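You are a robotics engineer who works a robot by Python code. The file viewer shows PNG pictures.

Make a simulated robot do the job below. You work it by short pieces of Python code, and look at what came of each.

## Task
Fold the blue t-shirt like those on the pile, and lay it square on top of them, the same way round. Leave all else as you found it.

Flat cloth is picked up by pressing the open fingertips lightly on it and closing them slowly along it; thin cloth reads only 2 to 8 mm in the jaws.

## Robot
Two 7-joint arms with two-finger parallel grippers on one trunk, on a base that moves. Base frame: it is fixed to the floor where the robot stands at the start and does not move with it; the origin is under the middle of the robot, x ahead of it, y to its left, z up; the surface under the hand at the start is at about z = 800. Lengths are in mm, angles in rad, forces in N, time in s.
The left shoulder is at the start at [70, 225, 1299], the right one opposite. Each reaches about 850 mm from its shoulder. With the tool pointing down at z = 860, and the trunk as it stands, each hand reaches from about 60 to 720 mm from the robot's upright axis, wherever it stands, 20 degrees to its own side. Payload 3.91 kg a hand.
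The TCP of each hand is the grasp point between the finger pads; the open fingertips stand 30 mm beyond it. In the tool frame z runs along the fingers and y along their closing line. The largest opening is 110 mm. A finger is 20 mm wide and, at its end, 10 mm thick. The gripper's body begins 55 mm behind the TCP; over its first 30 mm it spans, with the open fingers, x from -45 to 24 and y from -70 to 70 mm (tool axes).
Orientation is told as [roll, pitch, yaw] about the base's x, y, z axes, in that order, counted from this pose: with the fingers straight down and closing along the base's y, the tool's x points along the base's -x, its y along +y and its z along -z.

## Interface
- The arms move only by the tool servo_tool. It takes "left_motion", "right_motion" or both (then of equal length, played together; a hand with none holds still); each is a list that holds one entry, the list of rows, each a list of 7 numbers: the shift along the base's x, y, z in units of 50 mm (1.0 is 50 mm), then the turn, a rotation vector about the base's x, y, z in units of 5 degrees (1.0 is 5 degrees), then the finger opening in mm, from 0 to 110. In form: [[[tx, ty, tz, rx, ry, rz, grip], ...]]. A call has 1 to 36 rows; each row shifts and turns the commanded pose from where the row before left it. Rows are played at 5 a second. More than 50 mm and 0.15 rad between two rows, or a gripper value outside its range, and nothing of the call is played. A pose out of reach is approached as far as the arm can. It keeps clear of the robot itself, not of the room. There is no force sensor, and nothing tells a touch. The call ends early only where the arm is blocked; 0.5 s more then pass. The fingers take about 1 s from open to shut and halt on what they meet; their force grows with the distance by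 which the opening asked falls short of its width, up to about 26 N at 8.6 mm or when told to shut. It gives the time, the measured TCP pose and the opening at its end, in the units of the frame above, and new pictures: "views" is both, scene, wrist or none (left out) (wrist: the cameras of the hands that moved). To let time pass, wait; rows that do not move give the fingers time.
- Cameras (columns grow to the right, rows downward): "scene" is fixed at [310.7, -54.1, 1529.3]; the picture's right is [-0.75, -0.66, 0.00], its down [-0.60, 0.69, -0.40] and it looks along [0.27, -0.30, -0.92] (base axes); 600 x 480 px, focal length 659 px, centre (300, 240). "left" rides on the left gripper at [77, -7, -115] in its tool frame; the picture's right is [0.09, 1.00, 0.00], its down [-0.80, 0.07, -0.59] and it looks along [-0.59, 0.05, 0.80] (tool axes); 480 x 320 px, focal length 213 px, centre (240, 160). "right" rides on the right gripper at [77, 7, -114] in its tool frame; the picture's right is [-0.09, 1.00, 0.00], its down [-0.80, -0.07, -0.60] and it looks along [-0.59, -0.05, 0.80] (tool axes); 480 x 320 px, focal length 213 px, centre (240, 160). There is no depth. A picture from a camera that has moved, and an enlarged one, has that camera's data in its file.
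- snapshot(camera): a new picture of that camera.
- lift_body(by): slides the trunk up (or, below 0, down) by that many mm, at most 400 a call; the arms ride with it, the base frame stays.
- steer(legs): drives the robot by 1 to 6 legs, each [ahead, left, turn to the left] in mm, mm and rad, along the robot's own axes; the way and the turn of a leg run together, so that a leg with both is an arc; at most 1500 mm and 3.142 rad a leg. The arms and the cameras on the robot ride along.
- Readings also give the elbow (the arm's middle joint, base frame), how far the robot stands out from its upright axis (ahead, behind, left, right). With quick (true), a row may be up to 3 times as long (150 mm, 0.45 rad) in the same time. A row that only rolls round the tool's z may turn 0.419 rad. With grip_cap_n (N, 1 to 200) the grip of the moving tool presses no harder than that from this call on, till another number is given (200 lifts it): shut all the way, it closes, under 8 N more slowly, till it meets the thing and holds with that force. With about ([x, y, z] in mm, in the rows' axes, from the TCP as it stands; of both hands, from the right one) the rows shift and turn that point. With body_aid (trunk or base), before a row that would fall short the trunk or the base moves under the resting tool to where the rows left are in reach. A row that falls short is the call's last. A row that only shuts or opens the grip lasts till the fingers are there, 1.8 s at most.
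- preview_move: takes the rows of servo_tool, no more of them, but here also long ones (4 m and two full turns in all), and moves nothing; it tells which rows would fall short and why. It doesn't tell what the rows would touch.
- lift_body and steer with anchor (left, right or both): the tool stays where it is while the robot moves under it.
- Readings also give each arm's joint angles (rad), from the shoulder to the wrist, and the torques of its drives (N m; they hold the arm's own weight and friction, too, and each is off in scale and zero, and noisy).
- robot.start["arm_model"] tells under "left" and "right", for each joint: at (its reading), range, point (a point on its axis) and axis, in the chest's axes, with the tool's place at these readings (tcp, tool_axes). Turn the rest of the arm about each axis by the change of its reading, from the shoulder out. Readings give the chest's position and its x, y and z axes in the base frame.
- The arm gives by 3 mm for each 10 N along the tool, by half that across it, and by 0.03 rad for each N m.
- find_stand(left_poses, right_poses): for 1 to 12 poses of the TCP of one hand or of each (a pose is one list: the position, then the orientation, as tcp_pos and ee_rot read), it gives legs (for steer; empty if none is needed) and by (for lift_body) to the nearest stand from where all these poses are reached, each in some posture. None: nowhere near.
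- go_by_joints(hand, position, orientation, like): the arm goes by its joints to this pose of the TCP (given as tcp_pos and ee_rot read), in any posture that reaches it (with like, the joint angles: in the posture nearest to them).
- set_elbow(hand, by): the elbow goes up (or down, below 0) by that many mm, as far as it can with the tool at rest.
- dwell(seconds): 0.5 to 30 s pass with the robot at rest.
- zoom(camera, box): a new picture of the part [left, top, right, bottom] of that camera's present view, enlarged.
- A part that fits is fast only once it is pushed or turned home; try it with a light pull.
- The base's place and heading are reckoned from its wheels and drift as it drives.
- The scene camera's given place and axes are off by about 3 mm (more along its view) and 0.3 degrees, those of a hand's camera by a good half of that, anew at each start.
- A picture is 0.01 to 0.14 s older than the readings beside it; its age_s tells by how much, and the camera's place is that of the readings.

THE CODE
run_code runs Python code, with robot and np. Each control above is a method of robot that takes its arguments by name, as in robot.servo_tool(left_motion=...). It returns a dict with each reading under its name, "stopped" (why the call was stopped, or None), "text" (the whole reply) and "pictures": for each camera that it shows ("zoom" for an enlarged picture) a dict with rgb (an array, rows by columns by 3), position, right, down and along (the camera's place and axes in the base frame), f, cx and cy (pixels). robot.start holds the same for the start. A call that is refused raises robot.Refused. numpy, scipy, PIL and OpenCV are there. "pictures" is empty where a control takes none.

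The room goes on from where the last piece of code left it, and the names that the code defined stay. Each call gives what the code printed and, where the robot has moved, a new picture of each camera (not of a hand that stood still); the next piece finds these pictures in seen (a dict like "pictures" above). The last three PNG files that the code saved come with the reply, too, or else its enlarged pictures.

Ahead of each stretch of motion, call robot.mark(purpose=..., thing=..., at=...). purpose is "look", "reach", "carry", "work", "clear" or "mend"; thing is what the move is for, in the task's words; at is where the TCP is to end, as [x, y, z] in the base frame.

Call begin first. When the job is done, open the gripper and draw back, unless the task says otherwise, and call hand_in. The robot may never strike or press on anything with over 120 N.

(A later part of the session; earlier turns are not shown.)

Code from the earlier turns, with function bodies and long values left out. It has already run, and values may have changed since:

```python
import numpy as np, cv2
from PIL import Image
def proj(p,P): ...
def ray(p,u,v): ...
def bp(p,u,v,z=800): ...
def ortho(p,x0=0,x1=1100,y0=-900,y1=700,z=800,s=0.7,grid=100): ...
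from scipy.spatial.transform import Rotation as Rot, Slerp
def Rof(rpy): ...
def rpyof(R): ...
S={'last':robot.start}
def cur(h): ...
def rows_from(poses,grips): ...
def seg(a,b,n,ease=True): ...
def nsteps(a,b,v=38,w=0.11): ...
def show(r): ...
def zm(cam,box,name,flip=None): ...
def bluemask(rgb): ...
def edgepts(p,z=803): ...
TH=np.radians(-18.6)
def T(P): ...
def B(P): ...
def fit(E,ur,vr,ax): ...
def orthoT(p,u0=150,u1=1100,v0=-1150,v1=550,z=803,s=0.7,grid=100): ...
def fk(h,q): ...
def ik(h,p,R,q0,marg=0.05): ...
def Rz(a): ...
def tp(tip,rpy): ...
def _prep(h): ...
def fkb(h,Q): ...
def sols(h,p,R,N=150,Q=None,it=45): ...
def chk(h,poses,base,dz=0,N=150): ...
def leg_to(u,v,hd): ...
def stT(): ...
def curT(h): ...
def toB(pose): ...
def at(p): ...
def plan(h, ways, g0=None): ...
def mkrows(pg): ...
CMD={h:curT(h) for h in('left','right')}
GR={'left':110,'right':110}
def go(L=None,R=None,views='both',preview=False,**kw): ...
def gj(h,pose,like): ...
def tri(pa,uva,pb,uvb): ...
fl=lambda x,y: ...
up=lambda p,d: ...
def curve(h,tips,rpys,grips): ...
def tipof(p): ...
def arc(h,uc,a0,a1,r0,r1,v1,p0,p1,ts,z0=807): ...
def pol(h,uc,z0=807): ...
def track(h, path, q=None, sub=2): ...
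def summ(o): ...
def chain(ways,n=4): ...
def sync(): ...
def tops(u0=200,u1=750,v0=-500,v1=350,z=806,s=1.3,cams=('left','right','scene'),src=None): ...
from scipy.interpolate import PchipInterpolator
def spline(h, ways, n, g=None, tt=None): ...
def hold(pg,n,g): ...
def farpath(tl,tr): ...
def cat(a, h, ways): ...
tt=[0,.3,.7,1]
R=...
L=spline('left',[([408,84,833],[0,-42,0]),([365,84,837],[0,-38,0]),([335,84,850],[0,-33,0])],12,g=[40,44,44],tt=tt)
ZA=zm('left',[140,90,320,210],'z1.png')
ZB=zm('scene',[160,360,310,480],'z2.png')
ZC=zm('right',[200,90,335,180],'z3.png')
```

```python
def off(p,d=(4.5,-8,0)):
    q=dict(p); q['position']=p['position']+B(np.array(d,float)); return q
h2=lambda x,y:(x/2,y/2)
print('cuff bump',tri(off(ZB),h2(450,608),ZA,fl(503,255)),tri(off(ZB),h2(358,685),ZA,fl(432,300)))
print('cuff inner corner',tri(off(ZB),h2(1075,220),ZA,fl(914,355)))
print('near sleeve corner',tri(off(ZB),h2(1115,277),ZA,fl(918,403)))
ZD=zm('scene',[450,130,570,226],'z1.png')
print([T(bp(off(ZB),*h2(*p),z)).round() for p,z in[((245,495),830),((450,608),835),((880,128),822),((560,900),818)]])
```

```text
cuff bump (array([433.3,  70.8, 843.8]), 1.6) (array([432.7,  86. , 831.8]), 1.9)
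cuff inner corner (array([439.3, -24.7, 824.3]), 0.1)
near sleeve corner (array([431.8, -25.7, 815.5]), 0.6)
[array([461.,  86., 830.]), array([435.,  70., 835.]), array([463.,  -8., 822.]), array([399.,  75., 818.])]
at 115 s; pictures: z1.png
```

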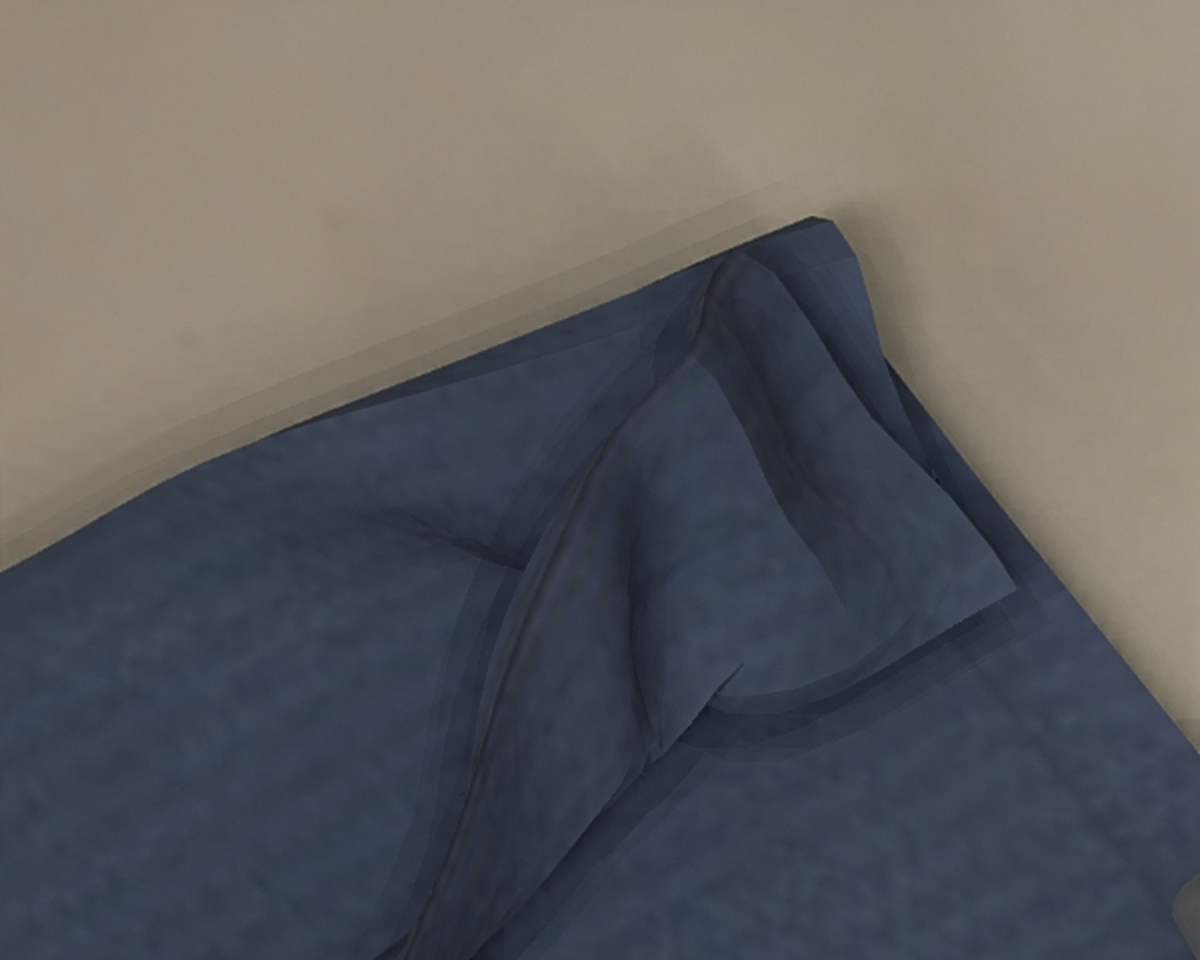

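```python
for a_,b_ in[((740,252),(700,88)),((700,352),(592,90)),((1015,588),(782,331)),((820,217),(795,117))]: print(tri(off(ZD),h2(*a_),ZC,fl(*b_)))
GR['left']=44;GR['right']=44
tt=[0,.4,.75,1]
L=spline('left',[([420,83,868],[0,-22,0]),([482,82,858],[0,-12,0]),([484,82,829],[0,-12,0])],10,g=[20,6,6],tt=tt)
R=spline('right',[([505,-393,870],[0,-10,0]),([562,-392,850],[0,-5,0]),([566,-392,822],[0,-5,0])],10,g=[20,8,8],tt=tt)
def cats(a,h,*args,**kw):
    old=(CMD[h],GR[h]); CMD[h]=a[0][-1]; GR[h]=a[1][-1]; b=spline(h,*args,**kw); CMD[h],GR[h]=old
    return a[0]+b[0][1:], list(a[1])+list(b[1])
tt=[0,.35,.7,1]
L2=cats(L,'left',[([440,82,829],[0,-14,0]),([392,82,834],[0,-19,0]),([350,82,832],[0,-24,0])],10,tt=tt)
R2=cats(R,'right',[([530,-392,822],[0,-5,0]),([488,-392,826],[0,-5,0]),([450,-392,822],[0,-5,0])],10,tt=tt)
go(L=L2,R=R2,preview=True)
```

```text
(array([ 543.6, -411.3,  828.5]), 0.7)
(array([ 531.2, -391.1,  839.3]), 0.3)
(array([ 493.2, -420.1,  813.4]), 0.2)
(array([ 546.1, -430. ,  817.8]), 0.7)
left hand would fall short: row 3, 4, 5 (row 3: joint 4 at its end (1 is at the shoulder); short by 17.0 mm and 0.035 rad; another posture of the arm reaches the last pose; with body_aid the robot looks for a place from which the rows are in reach)
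at 115 s; pictures: scene
```

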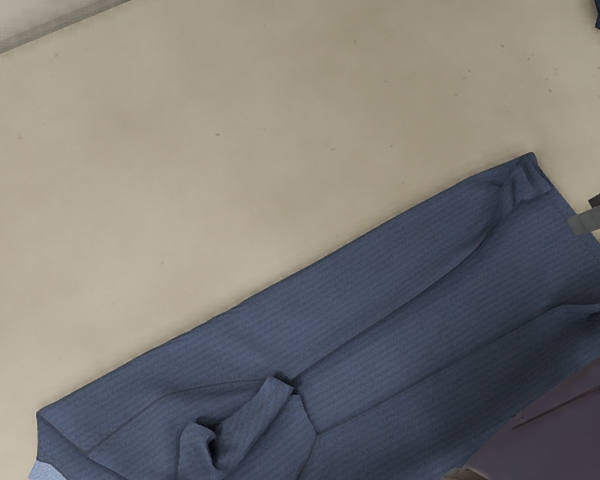

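```python
def camrel(h):
    r=robot.start; p=r['pictures'][h]; R=Rof(r[h+'_ee_rot']); t=np.array(r[h+'_tcp_pos'])
    return dict(position=R.T@(p['position']-t),right=R.T@p['right'],down=R.T@p['down'],along=R.T@p['along'],f=p['f'],cx=p['cx'],cy=p['cy'])
def camT(h,tcp,rpy):
    c=camrel(h); R=Rof(np.radians(rpy)); return dict(c,position=np.array(tcp)+R@c['position'],right=R@c['right'],down=R@c['down'],along=R@c['along'])
c=camT('right',[147.8,-672.2,1101.2],[-35.2,-9.7,-40.6]); print('right foot',[bp(c,*q,z).round() for q,z in[((343,47),20),((275,125),20),((335,68),40),((246,147),800),((160,80),20),((175,92),20)]])
c=camT('left',[245.4,113.6,1008.8],[0.1,15.1,0]); print('left foot',[bp(c,*q,z).round() for q,z in[((298,102),20),((466,131),800)]])
c=camT('left',[74.7,89.1,865.2],[0.2,-29.9,0]); print('left foot',[bp(c,*q,z).round() for q,z in[((357,3),20),((300,108),20),((372,5),40)]])
c=camT('right',[242.6,-379.9,875.4],[-0.2,15.1,0]); print('right foot',[bp(c,*q,z).round() for q,z in[((103,105),20),((0,127),20),((78,120),40)]])
```

```text
right foot [array([  266., -1037.,    20.]), array([  427., -1714.,    20.]), array([  324., -1113.,    40.]), array([  237., -1090.,   800.]), array([ -557., -2504.,    20.]), array([ -372., -2452.,    20.])]
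left foot [array([294., 440.,  20.]), array([252., 498., 800.])]
left foot [array([426., 535.,  20.]), array([1080.,  534.,   20.]), array([416., 585.,  40.])]
right foot [array([  267., -1040.,    20.]), array([  327., -1581.,    20.]), array([  322., -1166.,    40.])]
at 115 s; pictures: none, as the robot has not moved
```

```python
def tq(tip,tilt,yaw,lean=0):
    # tool tilted about the table's u axis by tilt (deg, + = fingers point to +v), lean about v (+ = fingers point to +u)
    R=Rot.from_euler('y',-lean,degrees=True).as_matrix()@Rot.from_euler('x',tilt,degrees=True).as_matrix()@Rof([0,0,np.radians(yaw)])
    return (np.array(tip,float)-30*R[:,2],R)
def loc(pose,base,dz):
    Rb=Rz(np.radians(base[2])); return Rb.T@(pose[0]-[base[0],base[1],0])-[6,-4,1298+dz],Rb.T@pose[1]
def best_track(h,path,k=4,N=80):
    Q,mg,el=sols(h,*loc(*path[0]),N)
    if not len(Q): return None
    idx=np.argsort(-mg); pick=[]
    for i in idx:
        if all(np.abs(Q[i]-Q[j]).max()>1.0 for j in pick): pick.append(i)
        if len(pick)>=k: break
    res=[]
    for i in pick:
        o=track(h,path,Q[i],sub=1); res.append((min(x[1] for x in o)-0.01*max(max(x[3] for x in o)-2,0),o))
    return max(res,key=lambda x:x[0])
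def halfpath(u,yaw,b0,dv,dz):
    b1=(b0[0],b0[1]+dv,b0[2])
    A=chain([tq([u,-400,806],0,yaw),tq([u,-365,900],10,yaw),tq([u,-290,1000],15,yaw)],3)
    Bq=chain([tq([u,-290+dv,1000],15,yaw),tq([u,175,905],5,yaw),tq([u,200,825],-10,yaw)],3)
    return [(p,b0,dz) for p in A]+[(p,b1,dz) for p in Bq]
import time
t0=time.time()
for hd in(35,55):
  for ub,vb in((100,-600),(130,-700),(60,-560)):
    for dz in (60,140):
        out=[]
        for h,u,yaws in(('left',300,(0,)),('right',528,(0,180))):
            for yw in yaws:
                b=best_track(h,halfpath(u,yw,(ub,vb,hd),400,dz),k=2,N=50); out.append('%s%d %s'%(h[0],yw,'none' if b is None else '%.2f'%b[0]))
        print(hd,ub,vb,dz,out)
print(time.time()-t0)
```

```text
35 100 -600 60 ['l0 -0.13', 'r0 -0.79', 'r180 -0.78']
35 100 -600 140 ['l0 0.20', 'r0 -0.82', 'r180 -0.82']
35 130 -700 60 ['l0 0.06', 'r0 -1.80', 'r180 -1.80']
35 130 -700 140 ['l0 0.28', 'r0 -1.91', 'r180 -1.91']
35 60 -560 60 ['l0 -0.29', 'r0 -0.25', 'r180 -0.25']
35 60 -560 140 ['l0 0.17', 'r0 -0.54', 'r180 -0.54']
55 100 -600 60 ['l0 -0.08', 'r0 0.17', 'r180 0.14']
55 100 -600 140 ['l0 0.20', 'r0 0.08', 'r180 0.05']
55 130 -700 60 ['l0 0.05', 'r0 -0.27', 'r180 -0.27']
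55 130 -700 140 ['l0 0.34', 'r0 -0.61', 'r180 -0.60']
55 60 -560 60 ['l0 0.14', 'r0 0.12', 'r180 0.28']
55 60 -560 140 ['l0 0.16', 'r0 0.12', 'r180 0.12']
15.332431077957153
at 115 s; pictures: none, as the robot has not moved
```

```python
robot.mark(purpose='reach',thing='blue t-shirt, curled sleeve tip and hem corner',at=at([484,82,858]))
r=robot.lift_body(by=100); S['last']=r; stT(); sync()
tt=[0,.7,1]
L=spline('left',[([478,82,866],[0,-8,0]),([484,82,828.5],[0,-6,0])],8,g=[6,6],tt=tt)
R=spline('right',[([560,-396,862],[0,-4,0]),([568,-396,823],[0,-3,0])],8,g=[10,10],tt=tt)
tt=[0,.35,.7,1]
L2=cats(L,'left',[([440,82,828.5],[0,-7,0]),([392,82,833],[0,-10,0]),([350,82,831],[0,-14,0])],11,tt=tt)
R2=cats(R,'right',[([530,-396,823],[0,-3,0]),([488,-396,826],[0,-3,0]),([450,-396,822],[0,-3,0])],11,tt=tt)
if go(L=L2,R=R2,preview=True):
    go(L=L,R=R,views='none')
    robot.mark(purpose='work',thing='blue t-shirt, smooth the curled edges flat',at=at(L2[0][-1][0]))
    r=go(L=(L2[0][8:],L2[1][8:]),R=(R2[0][8:],R2[1][8:])); Q=r['pictures']
    for c in Q: Image.fromarray(orthoT(Q[c],250,650,-500,350,812,1.3,50)).save(f't_{c}.png')
```

```text
t 117.0 stopped None base [ 166.5 -155.4] -0.1 chest z 1397.0 out [281.0, 265.0, 573.0, 591.0]
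left tcp [318.3  84.4 975.2] tip [334.7  84.4 950.1] rpy [ -0.1 -33.1   0. ] grip 44.2 q [-0.06  1.26 -1.91  2.4   1.37 -0.58  0.55] elb [ 229.  350. 1290.] tq [-2.21, 8.45, -0.45, 6.7, 0.63, 0.63, -0.12]
right tcp [ 417.6 -395.  1008.4] tip [ 425.5 -395.   979.5] rpy [  0.1 -15.3  -0.4] grip 44.1 q [-0.26  1.39 -0.47  2.51 -0.97 -0.87  2.22] elb [ 235. -671. 1330.] tq [3.33, 7.47, 3.21, 2.66, 0.27, -0.2, -0.13]
every row is in reach
t 119.7 stopped None base [ 166.5 -155.4] -0.1 chest z 1395.7 out [449.0, 265.0, 547.0, 503.0]
left tcp [480.   82.5 857.6] tip [483.   82.5 827.8] rpy [ 0.  -5.8  0. ] grip 5.5 q [ 0.49  1.04 -1.32  1.88 -0.83 -0.72  2.05] elb [ 323.  324. 1250.] tq [7.56, 6.75, 5.78, 4.77, 0.06, 0.08, -0.05]
right tcp [ 566.3 -395.7  852.6] tip [ 567.7 -395.7  822.6] rpy [ 0.  -2.7  0.2] grip 10.0 q [ 0.34  0.77 -0.81  1.55 -1.14 -0.75  1.82] elb [ 324. -577. 1188.] tq [10.52, 4.25, 4.63, 2.51, -0.05, -0.15, -0.14]
left dev [-0.9  0.5 -0.7] [-0.   0.2  0. ]
right dev [-0.1  0.3 -0.4] [-0.   0.3  0.2]
t 122.3 stopped None base [ 166.5 -155.4] -0.1 chest z 1396.2 out [335.0, 265.0, 572.0, 547.0]
left tcp [342.1  83.  860.6] tip [349.4  83.1 831.5] rpy [  0.2 -14.1   0.1] grip 5.5 q [ 0.23  1.24 -1.7   2.14  0.23 -0.89  1.44] elb [ 263.  350. 1284.] tq [1.05, 8.45, 1.98, 6.38, 0.48, 0.25, -0.08]
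right tcp [ 447.5 -396.8  852.3] tip [ 449.  -396.8  822.3] rpy [ 0.  -2.8  0.2] grip 10.0 q [ 0.05  0.99 -0.84  1.89 -0.93 -0.8   1.87] elb [ 260. -619. 1221.] tq [5.89, 6.05, 3.49, 2.67, -0.08, -0.17, -0.13]
left dev [-0.7  1.   0.5] [ 0.2 -0.1  0.1]
right dev [-0.9 -0.8  0.3] [-0.   0.2  0.2]
at 123 s; pictures: scene, right, left, t_scene.png, t_right.png, t_left.png
```

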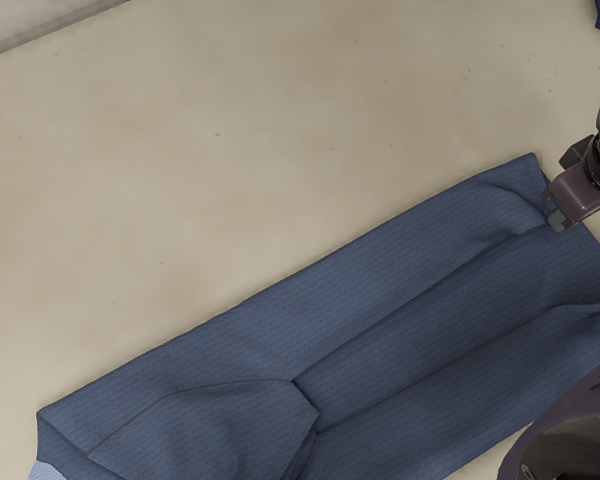

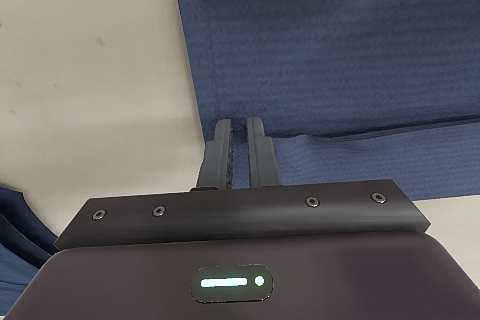

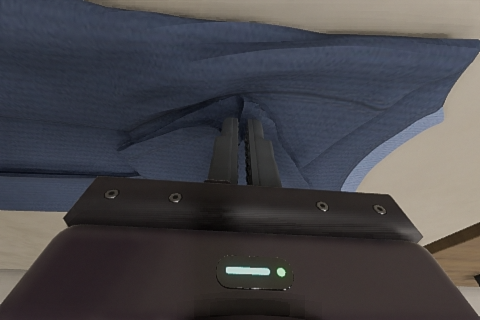

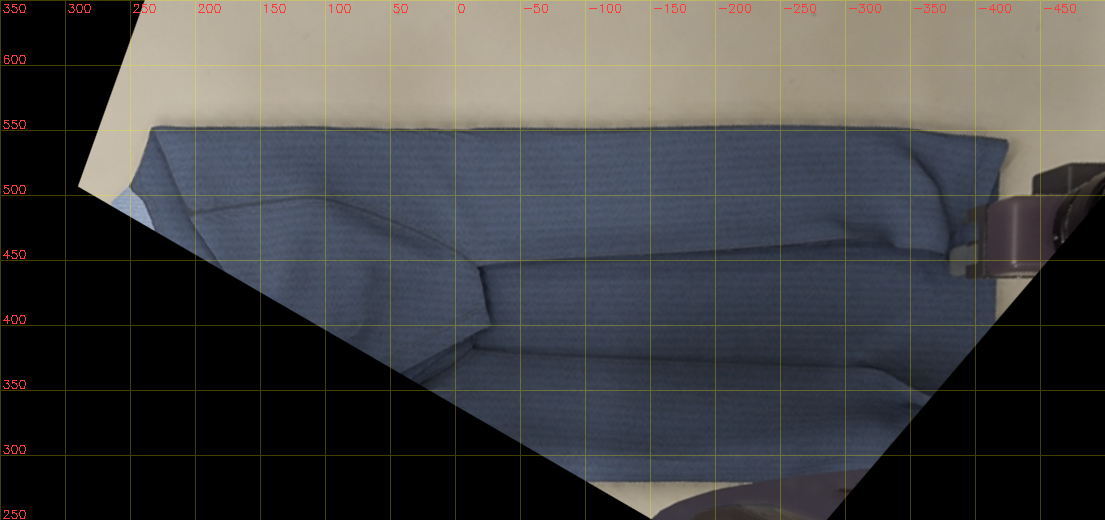

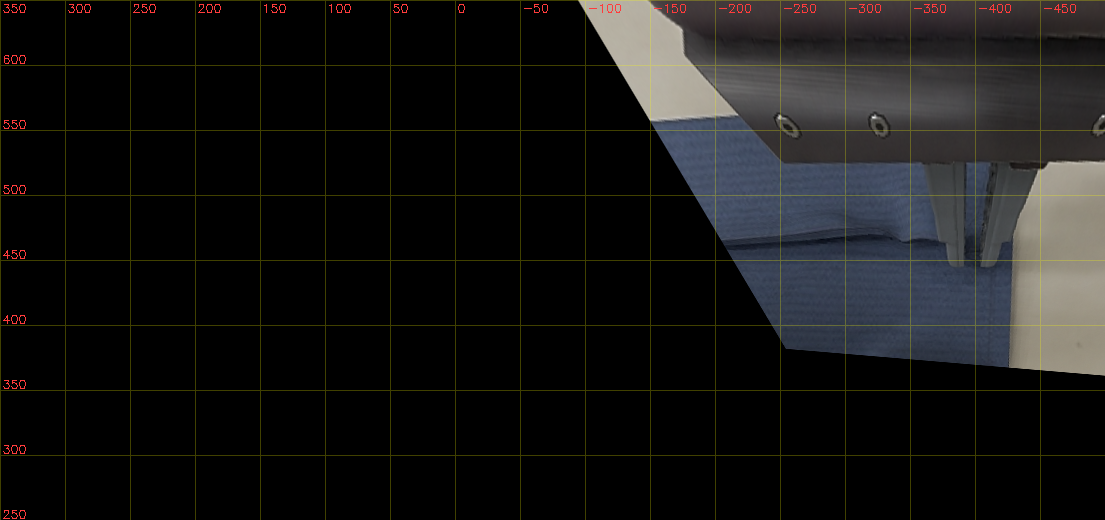

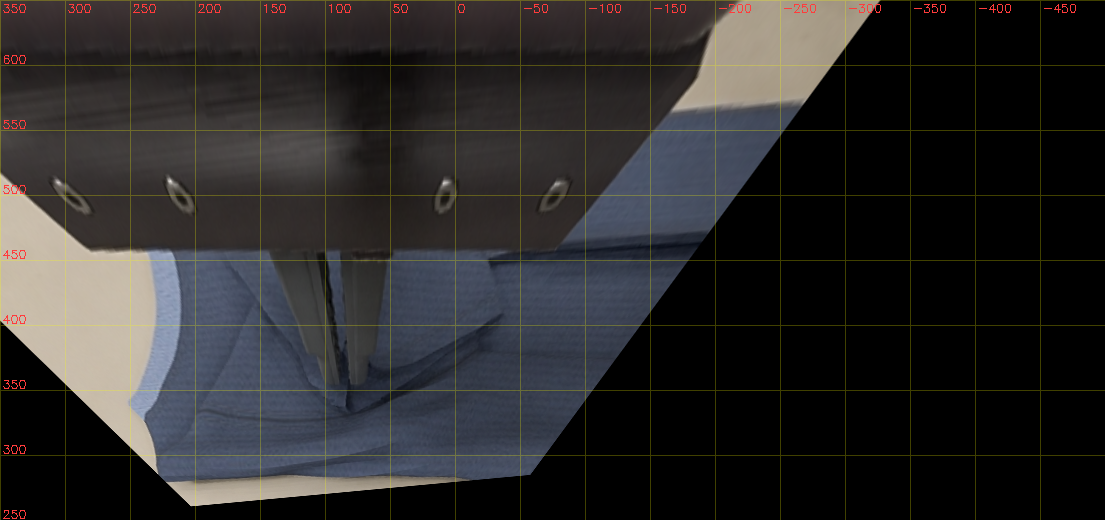

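```python
def pair(c,psi,half,tilt,h,yaw0):
    # c: midpoint of the tips; psi: facing direction of the pair (deg); tilt: + = fingers point forward; yaw0: tool yaw at psi=90
    p,R=tq([-half if h=='left' else half,0,0],tilt,yaw0); Z=Rz(np.radians(psi-90)); return (np.array(c,float)+Z@p,Z@R)
def lerp(a,b,n): return [np.array(a,float)+(np.array(b,float)-np.array(a,float))*t for t in np.arange(1,n+1)/n]
def states(keys,n=3):
    out=[np.array(keys[0],float)]
    for a,b in zip(keys[:-1],keys[1:]): out+=lerp(a,b,n)
    return out
def topath(sts,h,yaw0,half=112): return [(pair(s[:3],s[3],half,s[4],h,yaw0),tuple(s[5:8]),s[8]) for s in sts]
def segd(a,b,c,d):
    t=np.linspace(0,1,8)[:,None]; return np.linalg.norm((a+(b-a)*t)[:,None]-(c+(d-c)*t)[None],axis=2).min()
def clear(ql,qr):
    A=[]
    for h,q in(('left',ql),('right',qr)):
        t,R,P,_=fkb(h,q[None]); P=P[0]; A.append([(P[1],P[3],60),(P[3],P[5],55),(P[5],t[0]-55*R[0][:,2],55)])
    return min(segd(a,b,c,d)-r1-r2 for a,b,r1 in A[0] for c,d,r2 in A[1])
def half_keys(b0,dv,dz,tl=(0,10,15,5,-10)):
    b1=[b0[0],b0[1]+dv,b0[2]]
    return [[414,-400,806,90,tl[0],*b0,dz],[414,-365,900,90,tl[1],*b0,dz],[414,-290,1000,90,tl[2],*b0,dz],[414,-290+dv,1000,90,tl[2],*b1,dz],[414,180,905,90,tl[3],*b1,dz],[414,205,815,90,tl[4],*b1,dz]]
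def ev(keys,yl=0,yr=180,k=2,v=False):
    sts=states(keys); bl=best_track('left',topath(sts,'left',yl),k=k,N=50); br=best_track('right',topath(sts,'right',yr),k=k,N=50)
    if bl is None or br is None: return None
    c=min(clear(a[0],b[0]) for a,b in zip(bl[1],br[1]))
    if v:
        print('L',np.round(bl[1][0][0],2),summ(bl[1])); print('R',np.round(br[1][0][0],2),summ(br[1])); print('elbow zmax',max(x[4][2] for x in bl[1]),max(x[4][2] for x in br[1]))
    return round(bl[0],2),round(br[0],2),round(c)
for hd in(55,65):
  for ub,vb,dv in((60,-580,420),(90,-600,430),(90,-640,450),(110,-620,450),(50,-620,450)):
    print(hd,ub,vb,dv,ev(half_keys([ub,vb,hd],dv,100)))
```

```text
55 60 -580 420 (np.float64(0.07), np.float64(-1.02), 63)
55 90 -600 430 (np.float64(0.09), np.float64(0.14), 48)
55 90 -640 450 (np.float64(0.28), np.float64(0.17), 64)
55 110 -620 450 (np.float64(0.27), np.float64(0.16), 63)
55 50 -620 450 (np.float64(0.11), np.float64(0.17), 45)
65 60 -580 420 (np.float64(0.11), np.float64(0.41), 109)
65 90 -600 430 (np.float64(0.11), np.float64(0.4), 112)
65 90 -640 450 (np.float64(0.14), np.float64(0.28), 106)
65 110 -620 450 (np.float64(0.12), np.float64(0.39), 114)
65 50 -620 450 (np.float64(0.11), np.float64(0.31), 103)
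at 123 s; pictures: none, as the robot has not moved
```

```python
def carry_keys(b1,b2,dz,dz2,top=(440,225,1205),psi1=75,tilt=40):
    # hands fixed to the trunk while the base turns
    d=np.array(top[:2])-b1[:2]; a=np.radians(b2[2]-b1[2]); c2=np.array(b2[:2])+Rz(a)[:2,:2]@d
    return [[414,205,812,90,-10,*b1,dz],[414,205,950,90,15,*b1,dz],[420,215,1100,88,32,*b1,dz],[*top,psi1,tilt,*b1,dz],
            [*c2,top[2],psi1+b2[2]-b1[2],tilt,*b2,dz],[589,-975,1200,-90,tilt,*b2,dz2],[589,-850,1040,-90,tilt,*b2,dz2],[589,-700,875,-90,tilt,*b2,dz2]]
def ev2(keys,v=False,yl=0,yr=180):
    sts=states(keys[:4])+states(keys[4:]); bl=best_track('left',topath(sts,'left',yl),k=3,N=60); br=best_track('right',topath(sts,'right',yr),k=3,N=60)
    if bl is None or br is None: return None
    c=min(clear(a[0],b[0]) for a,b in zip(bl[1],br[1]))
    if v:
        print('L',np.round(bl[1][0][0],2),summ(bl[1])); print('R',np.round(br[1][0][0],2),summ(br[1])); print('elbow zmax',max(x[4][2] for x in bl[1]),max(x[4][2] for x in br[1]))
    return round(bl[0],2),round(br[0],2),round(c)
for b2 in([140,-420,-55],[140,-500,-50],[120,-480,-60]):
    for top,psi1 in(((440,225,1205),75),((450,290,1205),70)):
        print(b2,top,ev2(carry_keys([105,-180,60],b2,100,100,top,psi1),v=True))
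```

```text
L [ 1.15  0.11 -2.    1.03 -0.97  0.04  1.49] 0.49(5) 0.44(5) 0.38(5) 0.30(5) 0.26(5) 0.23(5) 0.22(5) 0.26(2) 0.30(2) 0.33(5) 0.33(5) 0.24(3) 0.17(3) 0.19(3) 0.27(3) 0.34(3) 0.40(3) 0.47(3) 0.54(3) 0.61(3)
R [ 0.55 -0.11 -0.17  0.7   0.36 -1.42 -2.25] 0.30(2) 0.34(2) 0.32(2) 0.27(2) 0.22(2) 0.18(2) 0.17(2) 0.26(2) 0.24(6) 0.20(6) 0.20(6) 0.26(6) 0.18(6) 0.11(6) 0.12(6) 0.15(6) 0.20(6) 0.24(6) 0.27(2) 0.14(2)
elbow zmax 215.15243042748605 -147.61390347461383
[140, -420, -55] (440, 225, 1205) (np.float64(0.17), np.float64(0.11), 75)
L [ 1.14  0.11 -1.99  1.02 -0.98  0.03  1.48] 0.48(5) 0.44(5) 0.38(5) 0.30(5) 0.26(5) 0.23(5) 0.22(5) 0.31(5) 0.33(5) 0.36(5) 0.36(5) 0.32(3) 0.32(3) 0.36(3) 0.44(3) 0.52(3) 0.60(3) 0.67(3) 0.74(3) 0.79(3)
R [ 0.54 -0.08 -0.18  0.72  0.22 -1.43 -2.11] 0.32(2) 0.35(2) 0.33(2) 0.27(2) 0.21(2) 0.17(2) 0.14(2) 0.24(2) 0.30(6) 0.30(6) 0.30(6) 0.29(6) 0.19(6) 0.10(6) 0.12(6) 0.15(6) 0.19(6) 0.24(6) 0.27(2) 0.14(2)
elbow zmax 182.12445913209478 -144.99509502930883
[140, -420, -55] (450, 290, 1205) (np.float64(0.22), np.float64(0.1), 72)
L [ 1.13  0.12 -1.97  1.02 -0.99  0.02  1.47] 0.48(5) 0.44(5) 0.38(5) 0.30(5) 0.26(5) 0.23(5) 0.22(5) 0.26(2) 0.30(2) 0.33(5) 0.33(5) 0.25(3) 0.17(3) 0.20(3) 0.26(3) 0.31(3) 0.36(3) 0.42(3) 0.48(3) 0.56(3)
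R [ 0.65  0.04 -0.28  0.58 -0.65 -1.34 -1.28] 0.44(2) 0.46(2) 0.40(2) 0.30(2) 0.16(2) 0.03(2) 0.00(2)!24 0.00(2)!7 0.04(2) 0.13(2) 0.18(2) 0.25(6) 0.09(6) 0.00(6)!20 0.00(6)!12 0.00(6) 0.05(6) 0.11(6) 0.18(6) 0.10(2)
elbow zmax 215.15243042744171 -175.42238211056284
[140, -500, -50] (440, 225, 1205) (np.float64(0.17), np.float64(-0.22), 56)
L [ 1.14  0.12 -1.98  1.02 -0.99  0.03  1.48] 0.48(5) 0.44(5) 0.38(5) 0.30(5) 0.26(5) 0.23(5) 0.22(5) 0.31(5) 0.33(5) 0.36(5) 0.36(5) 0.33(3) 0.32(3) 0.37(3) 0.44(3) 0.50(3) 0.56(3) 0.62(3) 0.69(3) 0.75(3)
R [ 0.63  0.03 -0.25  0.62 -0.58 -1.36 -1.36] 0.43(2) 0.45(2) 0.40(2) 0.29(2) 0.16(2) 0.03(2) 0.00(2)!23 0.03(2) 0.14(2) 0.27(2) 0.30(2) 0.27(6) 0.10(6) 0.00(6)!21 0.00(6)!13 0.00(6) 0.05(6) 0.11(6) 0.18(6) 0.09(2)
elbow zmax 182.12445885274332 -171.04149171261784
[140, -500, -50] (450, 290, 1205) (np.float64(0.22), np.float64(-0.21), 56)
L [ 1.13  0.12 -1.97  1.02 -0.99  0.02  1.47] 0.48(5) 0.44(5) 0.38(5) 0.30(5) 0.26(5) 0.23(5) 0.22(5) 0.26(2) 0.30(2) 0.33(5) 0.33(5) 0.21(3) 0.08(3) 0.10(3) 0.15(3) 0.21(3) 0.27(3) 0.33(3) 0.39(3) 0.46(3)
R [ 0.65  0.04 -0.28  0.59 -0.65 -1.34 -1.29] 0.44(2) 0.46(2) 0.40(2) 0.30(2) 0.16(2) 0.03(2) 0.00(2)!24 0.00(2)!7 0.04(2) 0.13(2) 0.18(2) 0.27(6) 0.15(6) 0.10(6) 0.11(6) 0.14(6) 0.19(6) 0.14(2) 0.03(2) 0.00(2)!81
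elbow zmax 215.15243042743364 -149.10233815682471
[120, -480, -60] (440, 225, 1205) (np.float64(0.08), np.float64(-0.79), 56)
L [ 1.16  0.11 -2.03  1.03 -0.95  0.06  1.51] 0.51(2) 0.44(5) 0.38(5) 0.30(5) 0.26(5) 0.23(5) 0.22(5) 0.31(5) 0.33(5) 0.36(5) 0.36(5) 0.29(3) 0.25(3) 0.29(3) 0.35(3) 0.42(3) 0.49(3) 0.55(3) 0.61(3) 0.66(3)
R [ 0.68  0.04 -0.3   0.55 -0.71 -1.31 -1.22] 0.45(2) 0.47(2) 0.41(2) 0.30(2) 0.16(2) 0.03(2) 0.00(2)!25 0.03(2) 0.14(2) 0.26(2) 0.29(2) 0.29(6) 0.17(6) 0.09(6) 0.11(6) 0.14(6) 0.19(6) 0.14(2) 0.03(2) 0.00(2)!81
elbow zmax 182.12446051015976 -147.19888152863217
[120, -480, -60] (450, 290, 1205) (np.float64(0.22), np.float64(-0.79), 55)
at 123 s; pictures: none, as the robot has not moved
```

```python
def baseT():
    x,y,th=S['last']['robot x, y, heading']; return (*T([x,y]),np.degrees(th-TH))
def rebase(pose,b_from,b_to):
    Z=Rz(np.radians(b_to[2]-b_from[2])); return (np.r_[b_to[:2],0]+Z@(pose[0]-np.r_[b_from[:2],0]),Z@pose[1])
def pspline(h,poses,n,g=None,tt=None):
    # smooth path through full poses
    P=[CMD[h]]+list(poses)
    if tt is None:
        d=np.array([max(np.linalg.norm(b[0]-a[0]),300*Rot.from_matrix(b[1]@a[1].T).magnitude(),1) for a,b in zip(P[:-1],P[1:])]); tt=np.r_[0,np.cumsum(d)]/d.sum()
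    s=np.arange(1,n+1)/n; s=np.clip(0.6*s+0.4*s*s*(3-2*s),0,1)
    X=PchipInterpolator(tt,[tipof(p) for p in P])(s); Rs=Slerp(tt,Rot.from_matrix([p[1] for p in P]))(s).as_matrix()
    g=GR[h] if g is None else g
    gs=np.interp(s,tt,[GR[h]]+list(g)) if np.ndim(g) else np.linspace(GR[h],g,n+1)[1:]
    return [CMD[h]]+[(x-30*R[:,2],R) for x,R in zip(X,Rs)],list(gs)
b0=(105,-630,60); bn=baseT()
hL=tq([280,-400,925],0,0); hR=tq([528,-400,925],0,180)
tL=rebase(hL,b0,bn); tR=rebase(hR,b0,bn); print(tipof(tL),tipof(tR))
L=pspline('left',[tp([365,65,872],[0,-12,-5]),tL],20,g=[6,20],tt=[0,.2,1]); R=pspline('right',[tp([462,-398,868],[0,-2,18]),tR],20,g=[10,44],tt=[0,.2,1])
go(L=L,R=R,preview=True)
```

```text
[ 453.06643752 -192.65482428  925.        ] [ 576.55734153 -407.72224773  925.        ]
every row is in reach
at 123 s; pictures: scene
```

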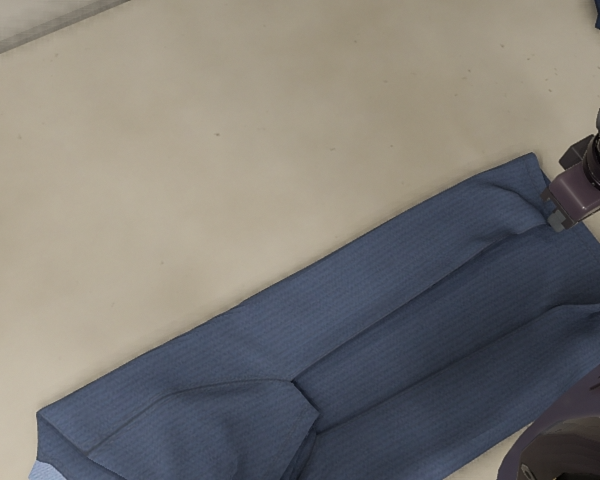

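```python
robot.mark(purpose='reach',thing='blue t-shirt, hem corners',at=at(hL[0]))
r=go(L=L,R=R,views='both'); Pstrip=r['pictures']
if r['stopped'] is None:
    r=robot.steer(legs=[leg_to(*b0)]); S['last']=r; stT(); sync()
    Q=tops(u0=230,u1=620,v0=-600,v1=300,z=810,s=1.3)
```

```text
t 128.0 stopped None base [ 166.5 -155.4] -0.1 chest z 1396.1 out [488.0, 265.0, 296.0, 538.0]
left tcp [ 452.6 -190.3  956. ] tip [ 452.6 -190.3  926. ] rpy [  0.    0.  -60.2] grip 20.4 q [ 1.23  0.09 -1.87  1.78 -1.32 -0.41  2.21] elb [ 519.   82. 1289.] tq [11.89, -2.6, 8.11, 3.04, -0.2, 0.23, -0.02]
right tcp [ 575.1 -408.9  955.1] tip [ 575.2 -408.9  925.1] rpy [ -0.2   0.1 120.1] grip 44.1 q [ 0.91  0.97 -1.32  1.78 -1.32 -0.42  0.18] elb [ 385. -614. 1286.] tq [11.89, 3.12, 6.01, 0.27, -0.02, -0.11, -0.22]
left dev [-0.4  2.4  1. ] [-0. -0. -0.]
right dev [-1.5 -1.2  0.1] [ 0.  -0.2  0.3]
t 131.1 stopped None base [ 108.  -621.9] 60.0 chest z 1395.8 out [489.0, 265.0, 297.0, 537.0]
left tcp [ 282.6 -391.5  955.4] tip [ 282.6 -391.5  925.4] rpy [-0.1  0.1  0. ] grip 20.4 q [ 1.23  0.09 -1.87  1.78 -1.32 -0.4   2.21] elb [  80. -205. 1288.] tq [11.45, -2.35, 7.89, 3.21, -0.15, 0.03, 0.01]
right tcp [ 531.2 -394.6  954.6] tip [ 531.3 -394.6  924.6] rpy [   0.     0.1 -179.8] grip 44.1 q [ 0.91  0.97 -1.32  1.78 -1.32 -0.42  0.18] elb [ 617. -661. 1287.] tq [11.68, 3.8, 6.19, 0.7, -0.01, -0.06, -0.21]
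at 131 s; pictures: scene, right, left, t_left.png, t_right.png, t_scene.png
```

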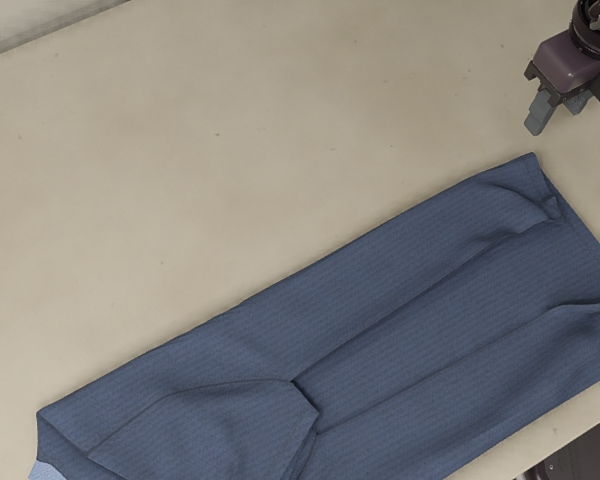

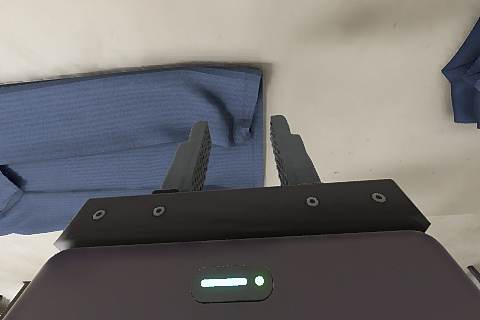

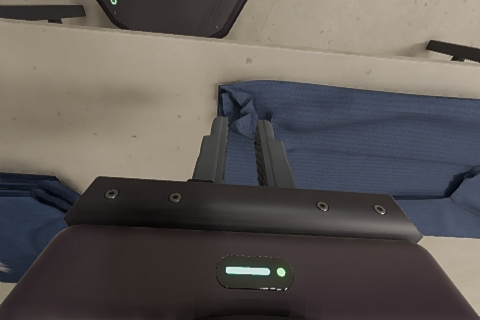

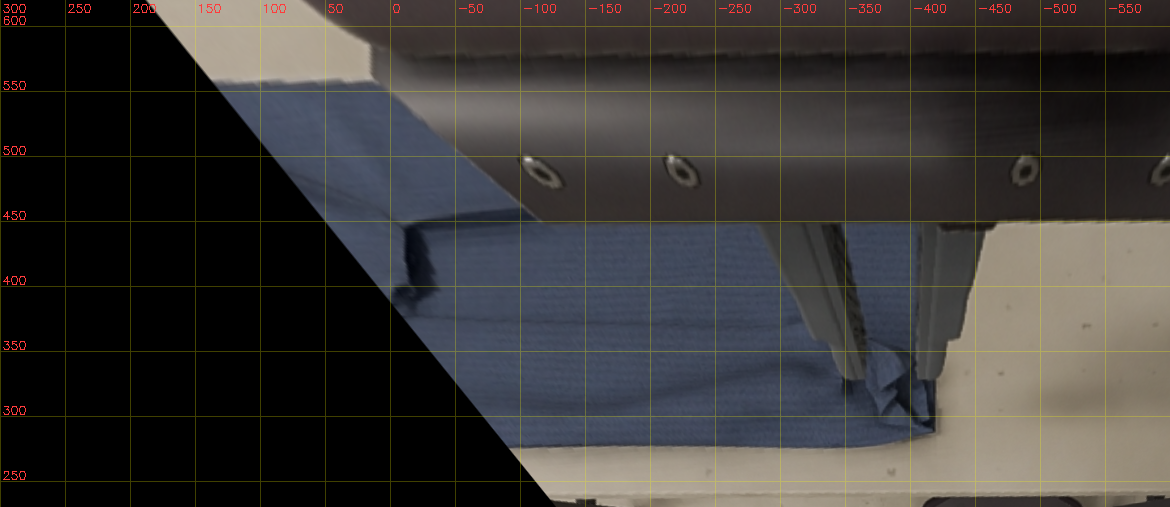

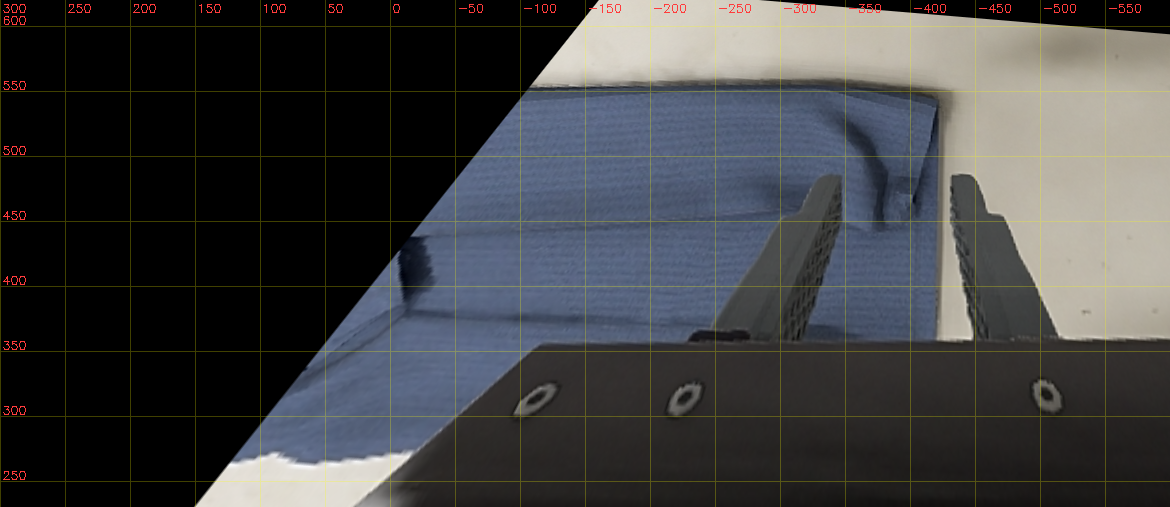

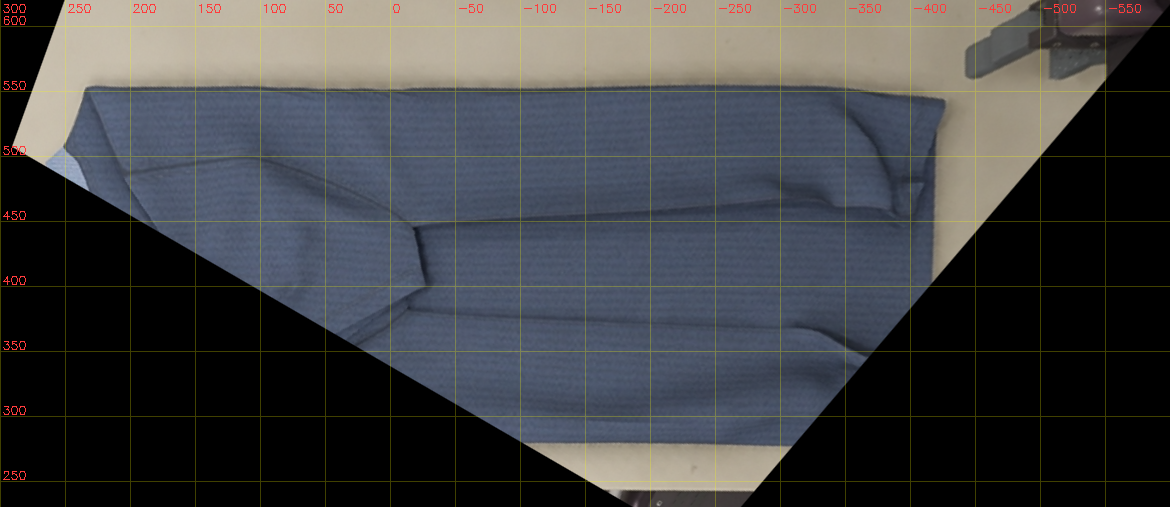

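```python
ZE=zm('left',[195,70,300,140],'z1.png'); ZF=zm('right',[170,55,305,145],'z2.png')
Image.fromarray(orthoT(ZE,260,380,-450,-290,812,6,20)).save('o1.png')
```

```text
at 131 s; pictures: z1.png, z2.png, o1.png
```

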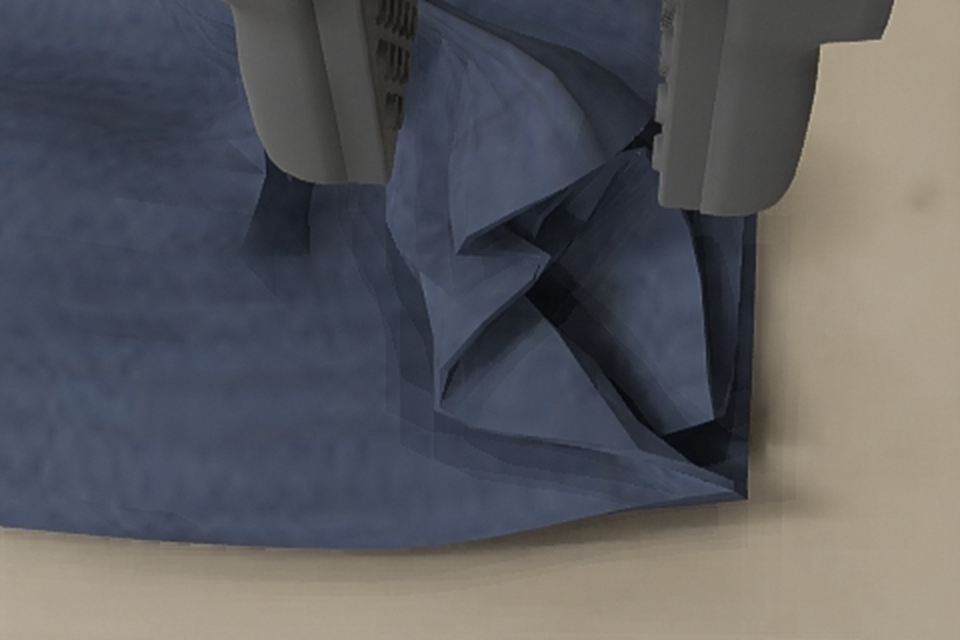

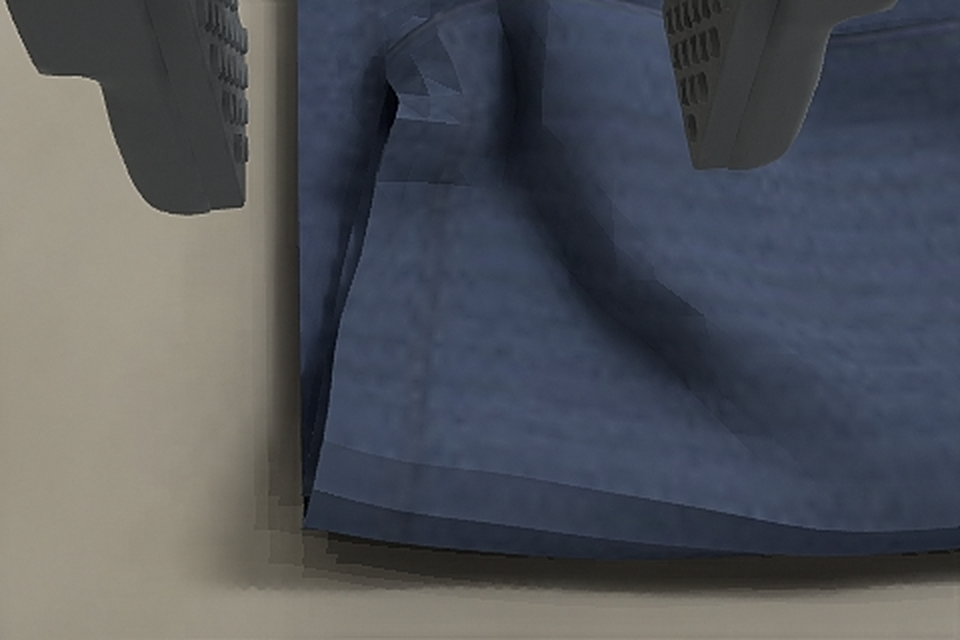

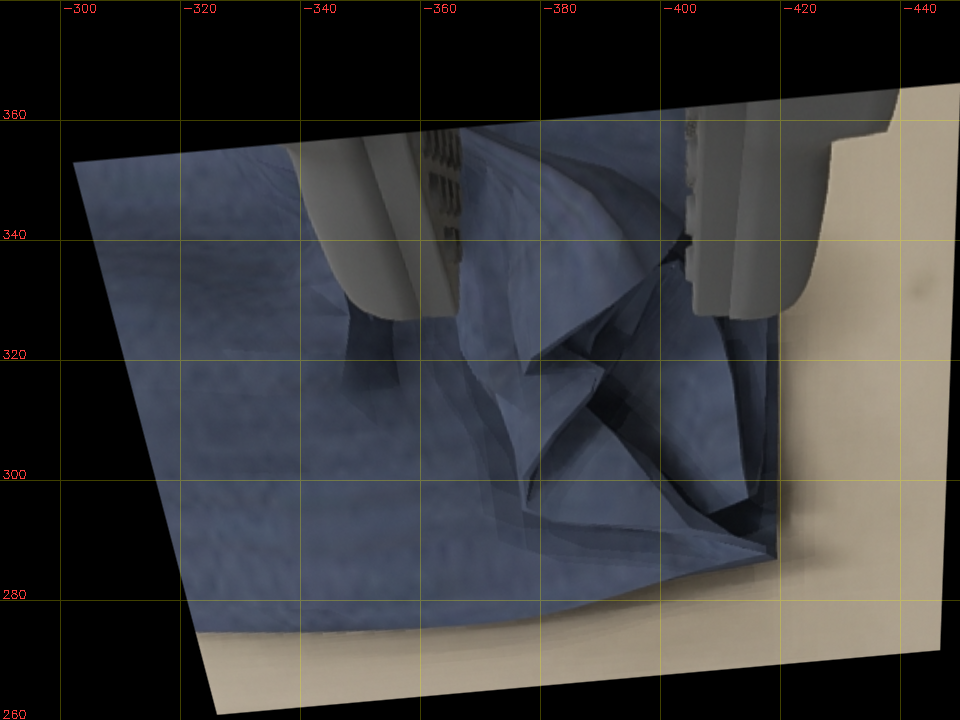

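```python
GR['left']=20;GR['right']=44
L=pspline('left',[tq([276,-368,860],0,0),tq([274,-366,821],0,0)],7,g=[12,12],tt=[0,.6,1])
def catp(a,h,*args,**kw):
    old=(CMD[h],GR[h]); CMD[h]=a[0][-1]; GR[h]=a[1][-1]; b=pspline(h,*args,**kw); CMD[h],GR[h]=old
    return a[0]+b[0][1:], list(a[1])+list(b[1])
L=catp(L,'left',[tq([315,-380,820],0,0),tq([350,-393,821],0,0),tq([386,-402,818],0,0)],10)
L=catp(L,'left',[tq([380,-400,850],0,0),tq([308,-392,868],0,0)],7,g=[20,46],tt=[0,.35,1])
if go(L=L,preview=True):
    robot.mark(purpose='work',thing='blue t-shirt, smooth the near hem corner',at=at(L[0][-1][0]))
    r=go(L=L,views='wrist'); ZE=zm('left',[150,50,345,180],'z1.png')
    Image.fromarray(orthoT(ZE,260,420,-460,-260,810,5,20)).save('o1.png')
```

```text
every row is in reach
t 136.4 stopped None base [ 108. -622.] 60.0 chest z 1396.1 out [488.0, 265.0, 286.0, 537.0]
left tcp [ 307.  -394.7  898.5] tip [ 307.1 -394.6  868.5] rpy [ 0.2 -0.2  0. ] grip 45.8 q [ 1.16  0.   -1.97  1.55 -1.16 -0.41  2.07] elb [ 102. -223. 1272.] tq [11.52, -3.34, 7.62, 2.86, -0.11, 0.21, -0.04]
right tcp [ 532.7 -396.4  954.7] tip [ 532.7 -396.4  924.7] rpy [  -0.1    0.1 -179.8] grip 44.1 q [ 0.91  0.97 -1.32  1.78 -1.32 -0.42  0.18] elb [ 618. -664. 1288.] tq [11.8, 3.86, 6.03, 0.26, 0.03, -0.13, -0.22]
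left dev [-1.  -2.7  0.5] [ 0.2 -0.2  0. ]
at 136 s; pictures: scene, left, z1.png, o1.png
```

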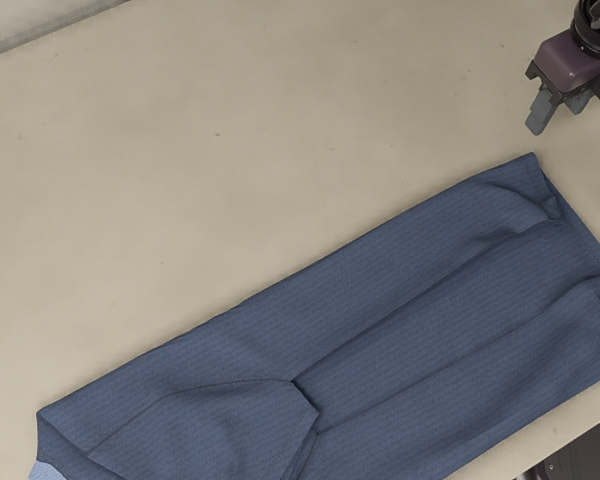

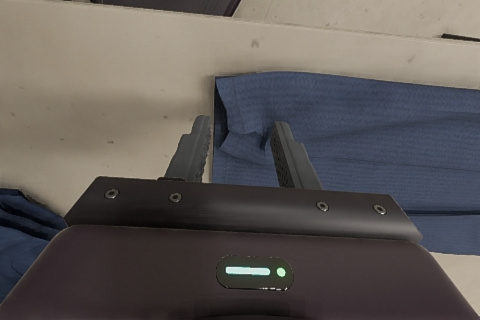

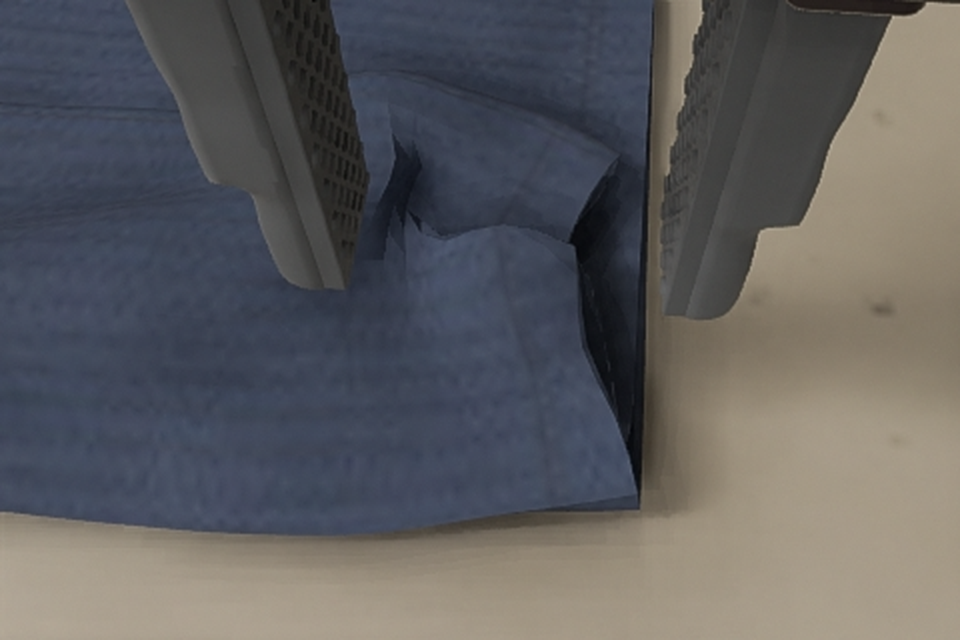

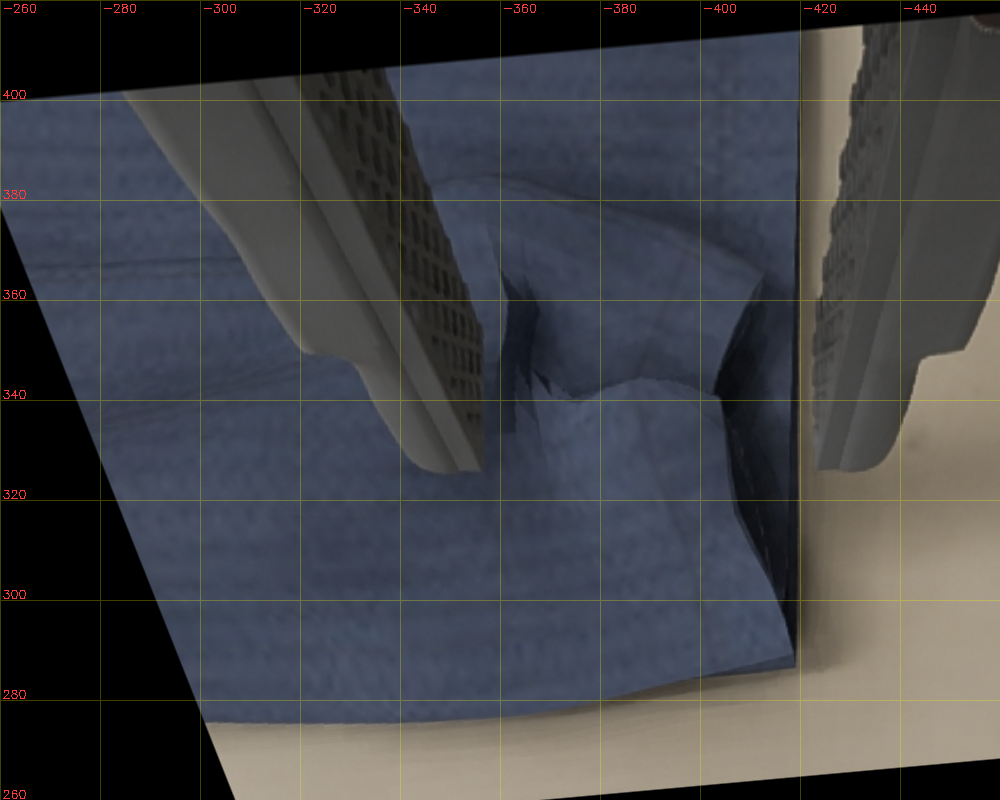

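```python
gL=tq([312,-382,802.3],0,0); gR=tq([514,-385,802.3],0,180)
L=pspline('left',[tq([312,-382,828],0,0),gL],9,g=[44,44],tt=[0,.5,1]); R=pspline('right',[tq([514,-385,828],0,180),gR],9,g=[44,44],tt=[0,.6,1])
if go(L=L,R=R,preview=True):
    robot.mark(purpose='reach',thing='blue t-shirt, hem corners',at=at(gL[0]))
    r=go(L=L,R=R,views='none')
    zm('left',[150,50,345,180],'z1.png'); zm('right',[135,50,330,180],'z2.png')
```

```text
every row is in reach
t 138.9 stopped None base [ 108. -622.] 60.0 chest z 1396.5 out [479.0, 265.0, 286.0, 496.0]
left tcp [ 310.3 -383.2  834.7] tip [ 310.4 -383.1  804.7] rpy [ 0.2 -0.1 -0.1] grip 43.8 q [ 1.07 -0.04 -2.06  1.33 -1.   -0.39  1.91] elb [ 103. -240. 1246.] tq [10.23, -3.11, 5.94, 3.06, -0.07, 0.25, -0.05]
right tcp [ 514.1 -386.2  834.7] tip [ 514.3 -386.1  804.7] rpy [  -0.2    0.2 -179.7] grip 44.1 q [ 0.76  0.78 -1.42  1.45 -1.02 -0.48 -0.05] elb [ 587. -634. 1236.] tq [10.15, 2.26, 3.46, 0.21, -0.01, -0.01, -0.15]
left dev [-1.7 -1.2  2.4] [ 0.2 -0.1 -0.1]
right dev [ 0.1 -1.2  2.4] [ 0.2 -0.2  0.3]
at 139 s; pictures: scene, right, left, z1.png, z2.png
```

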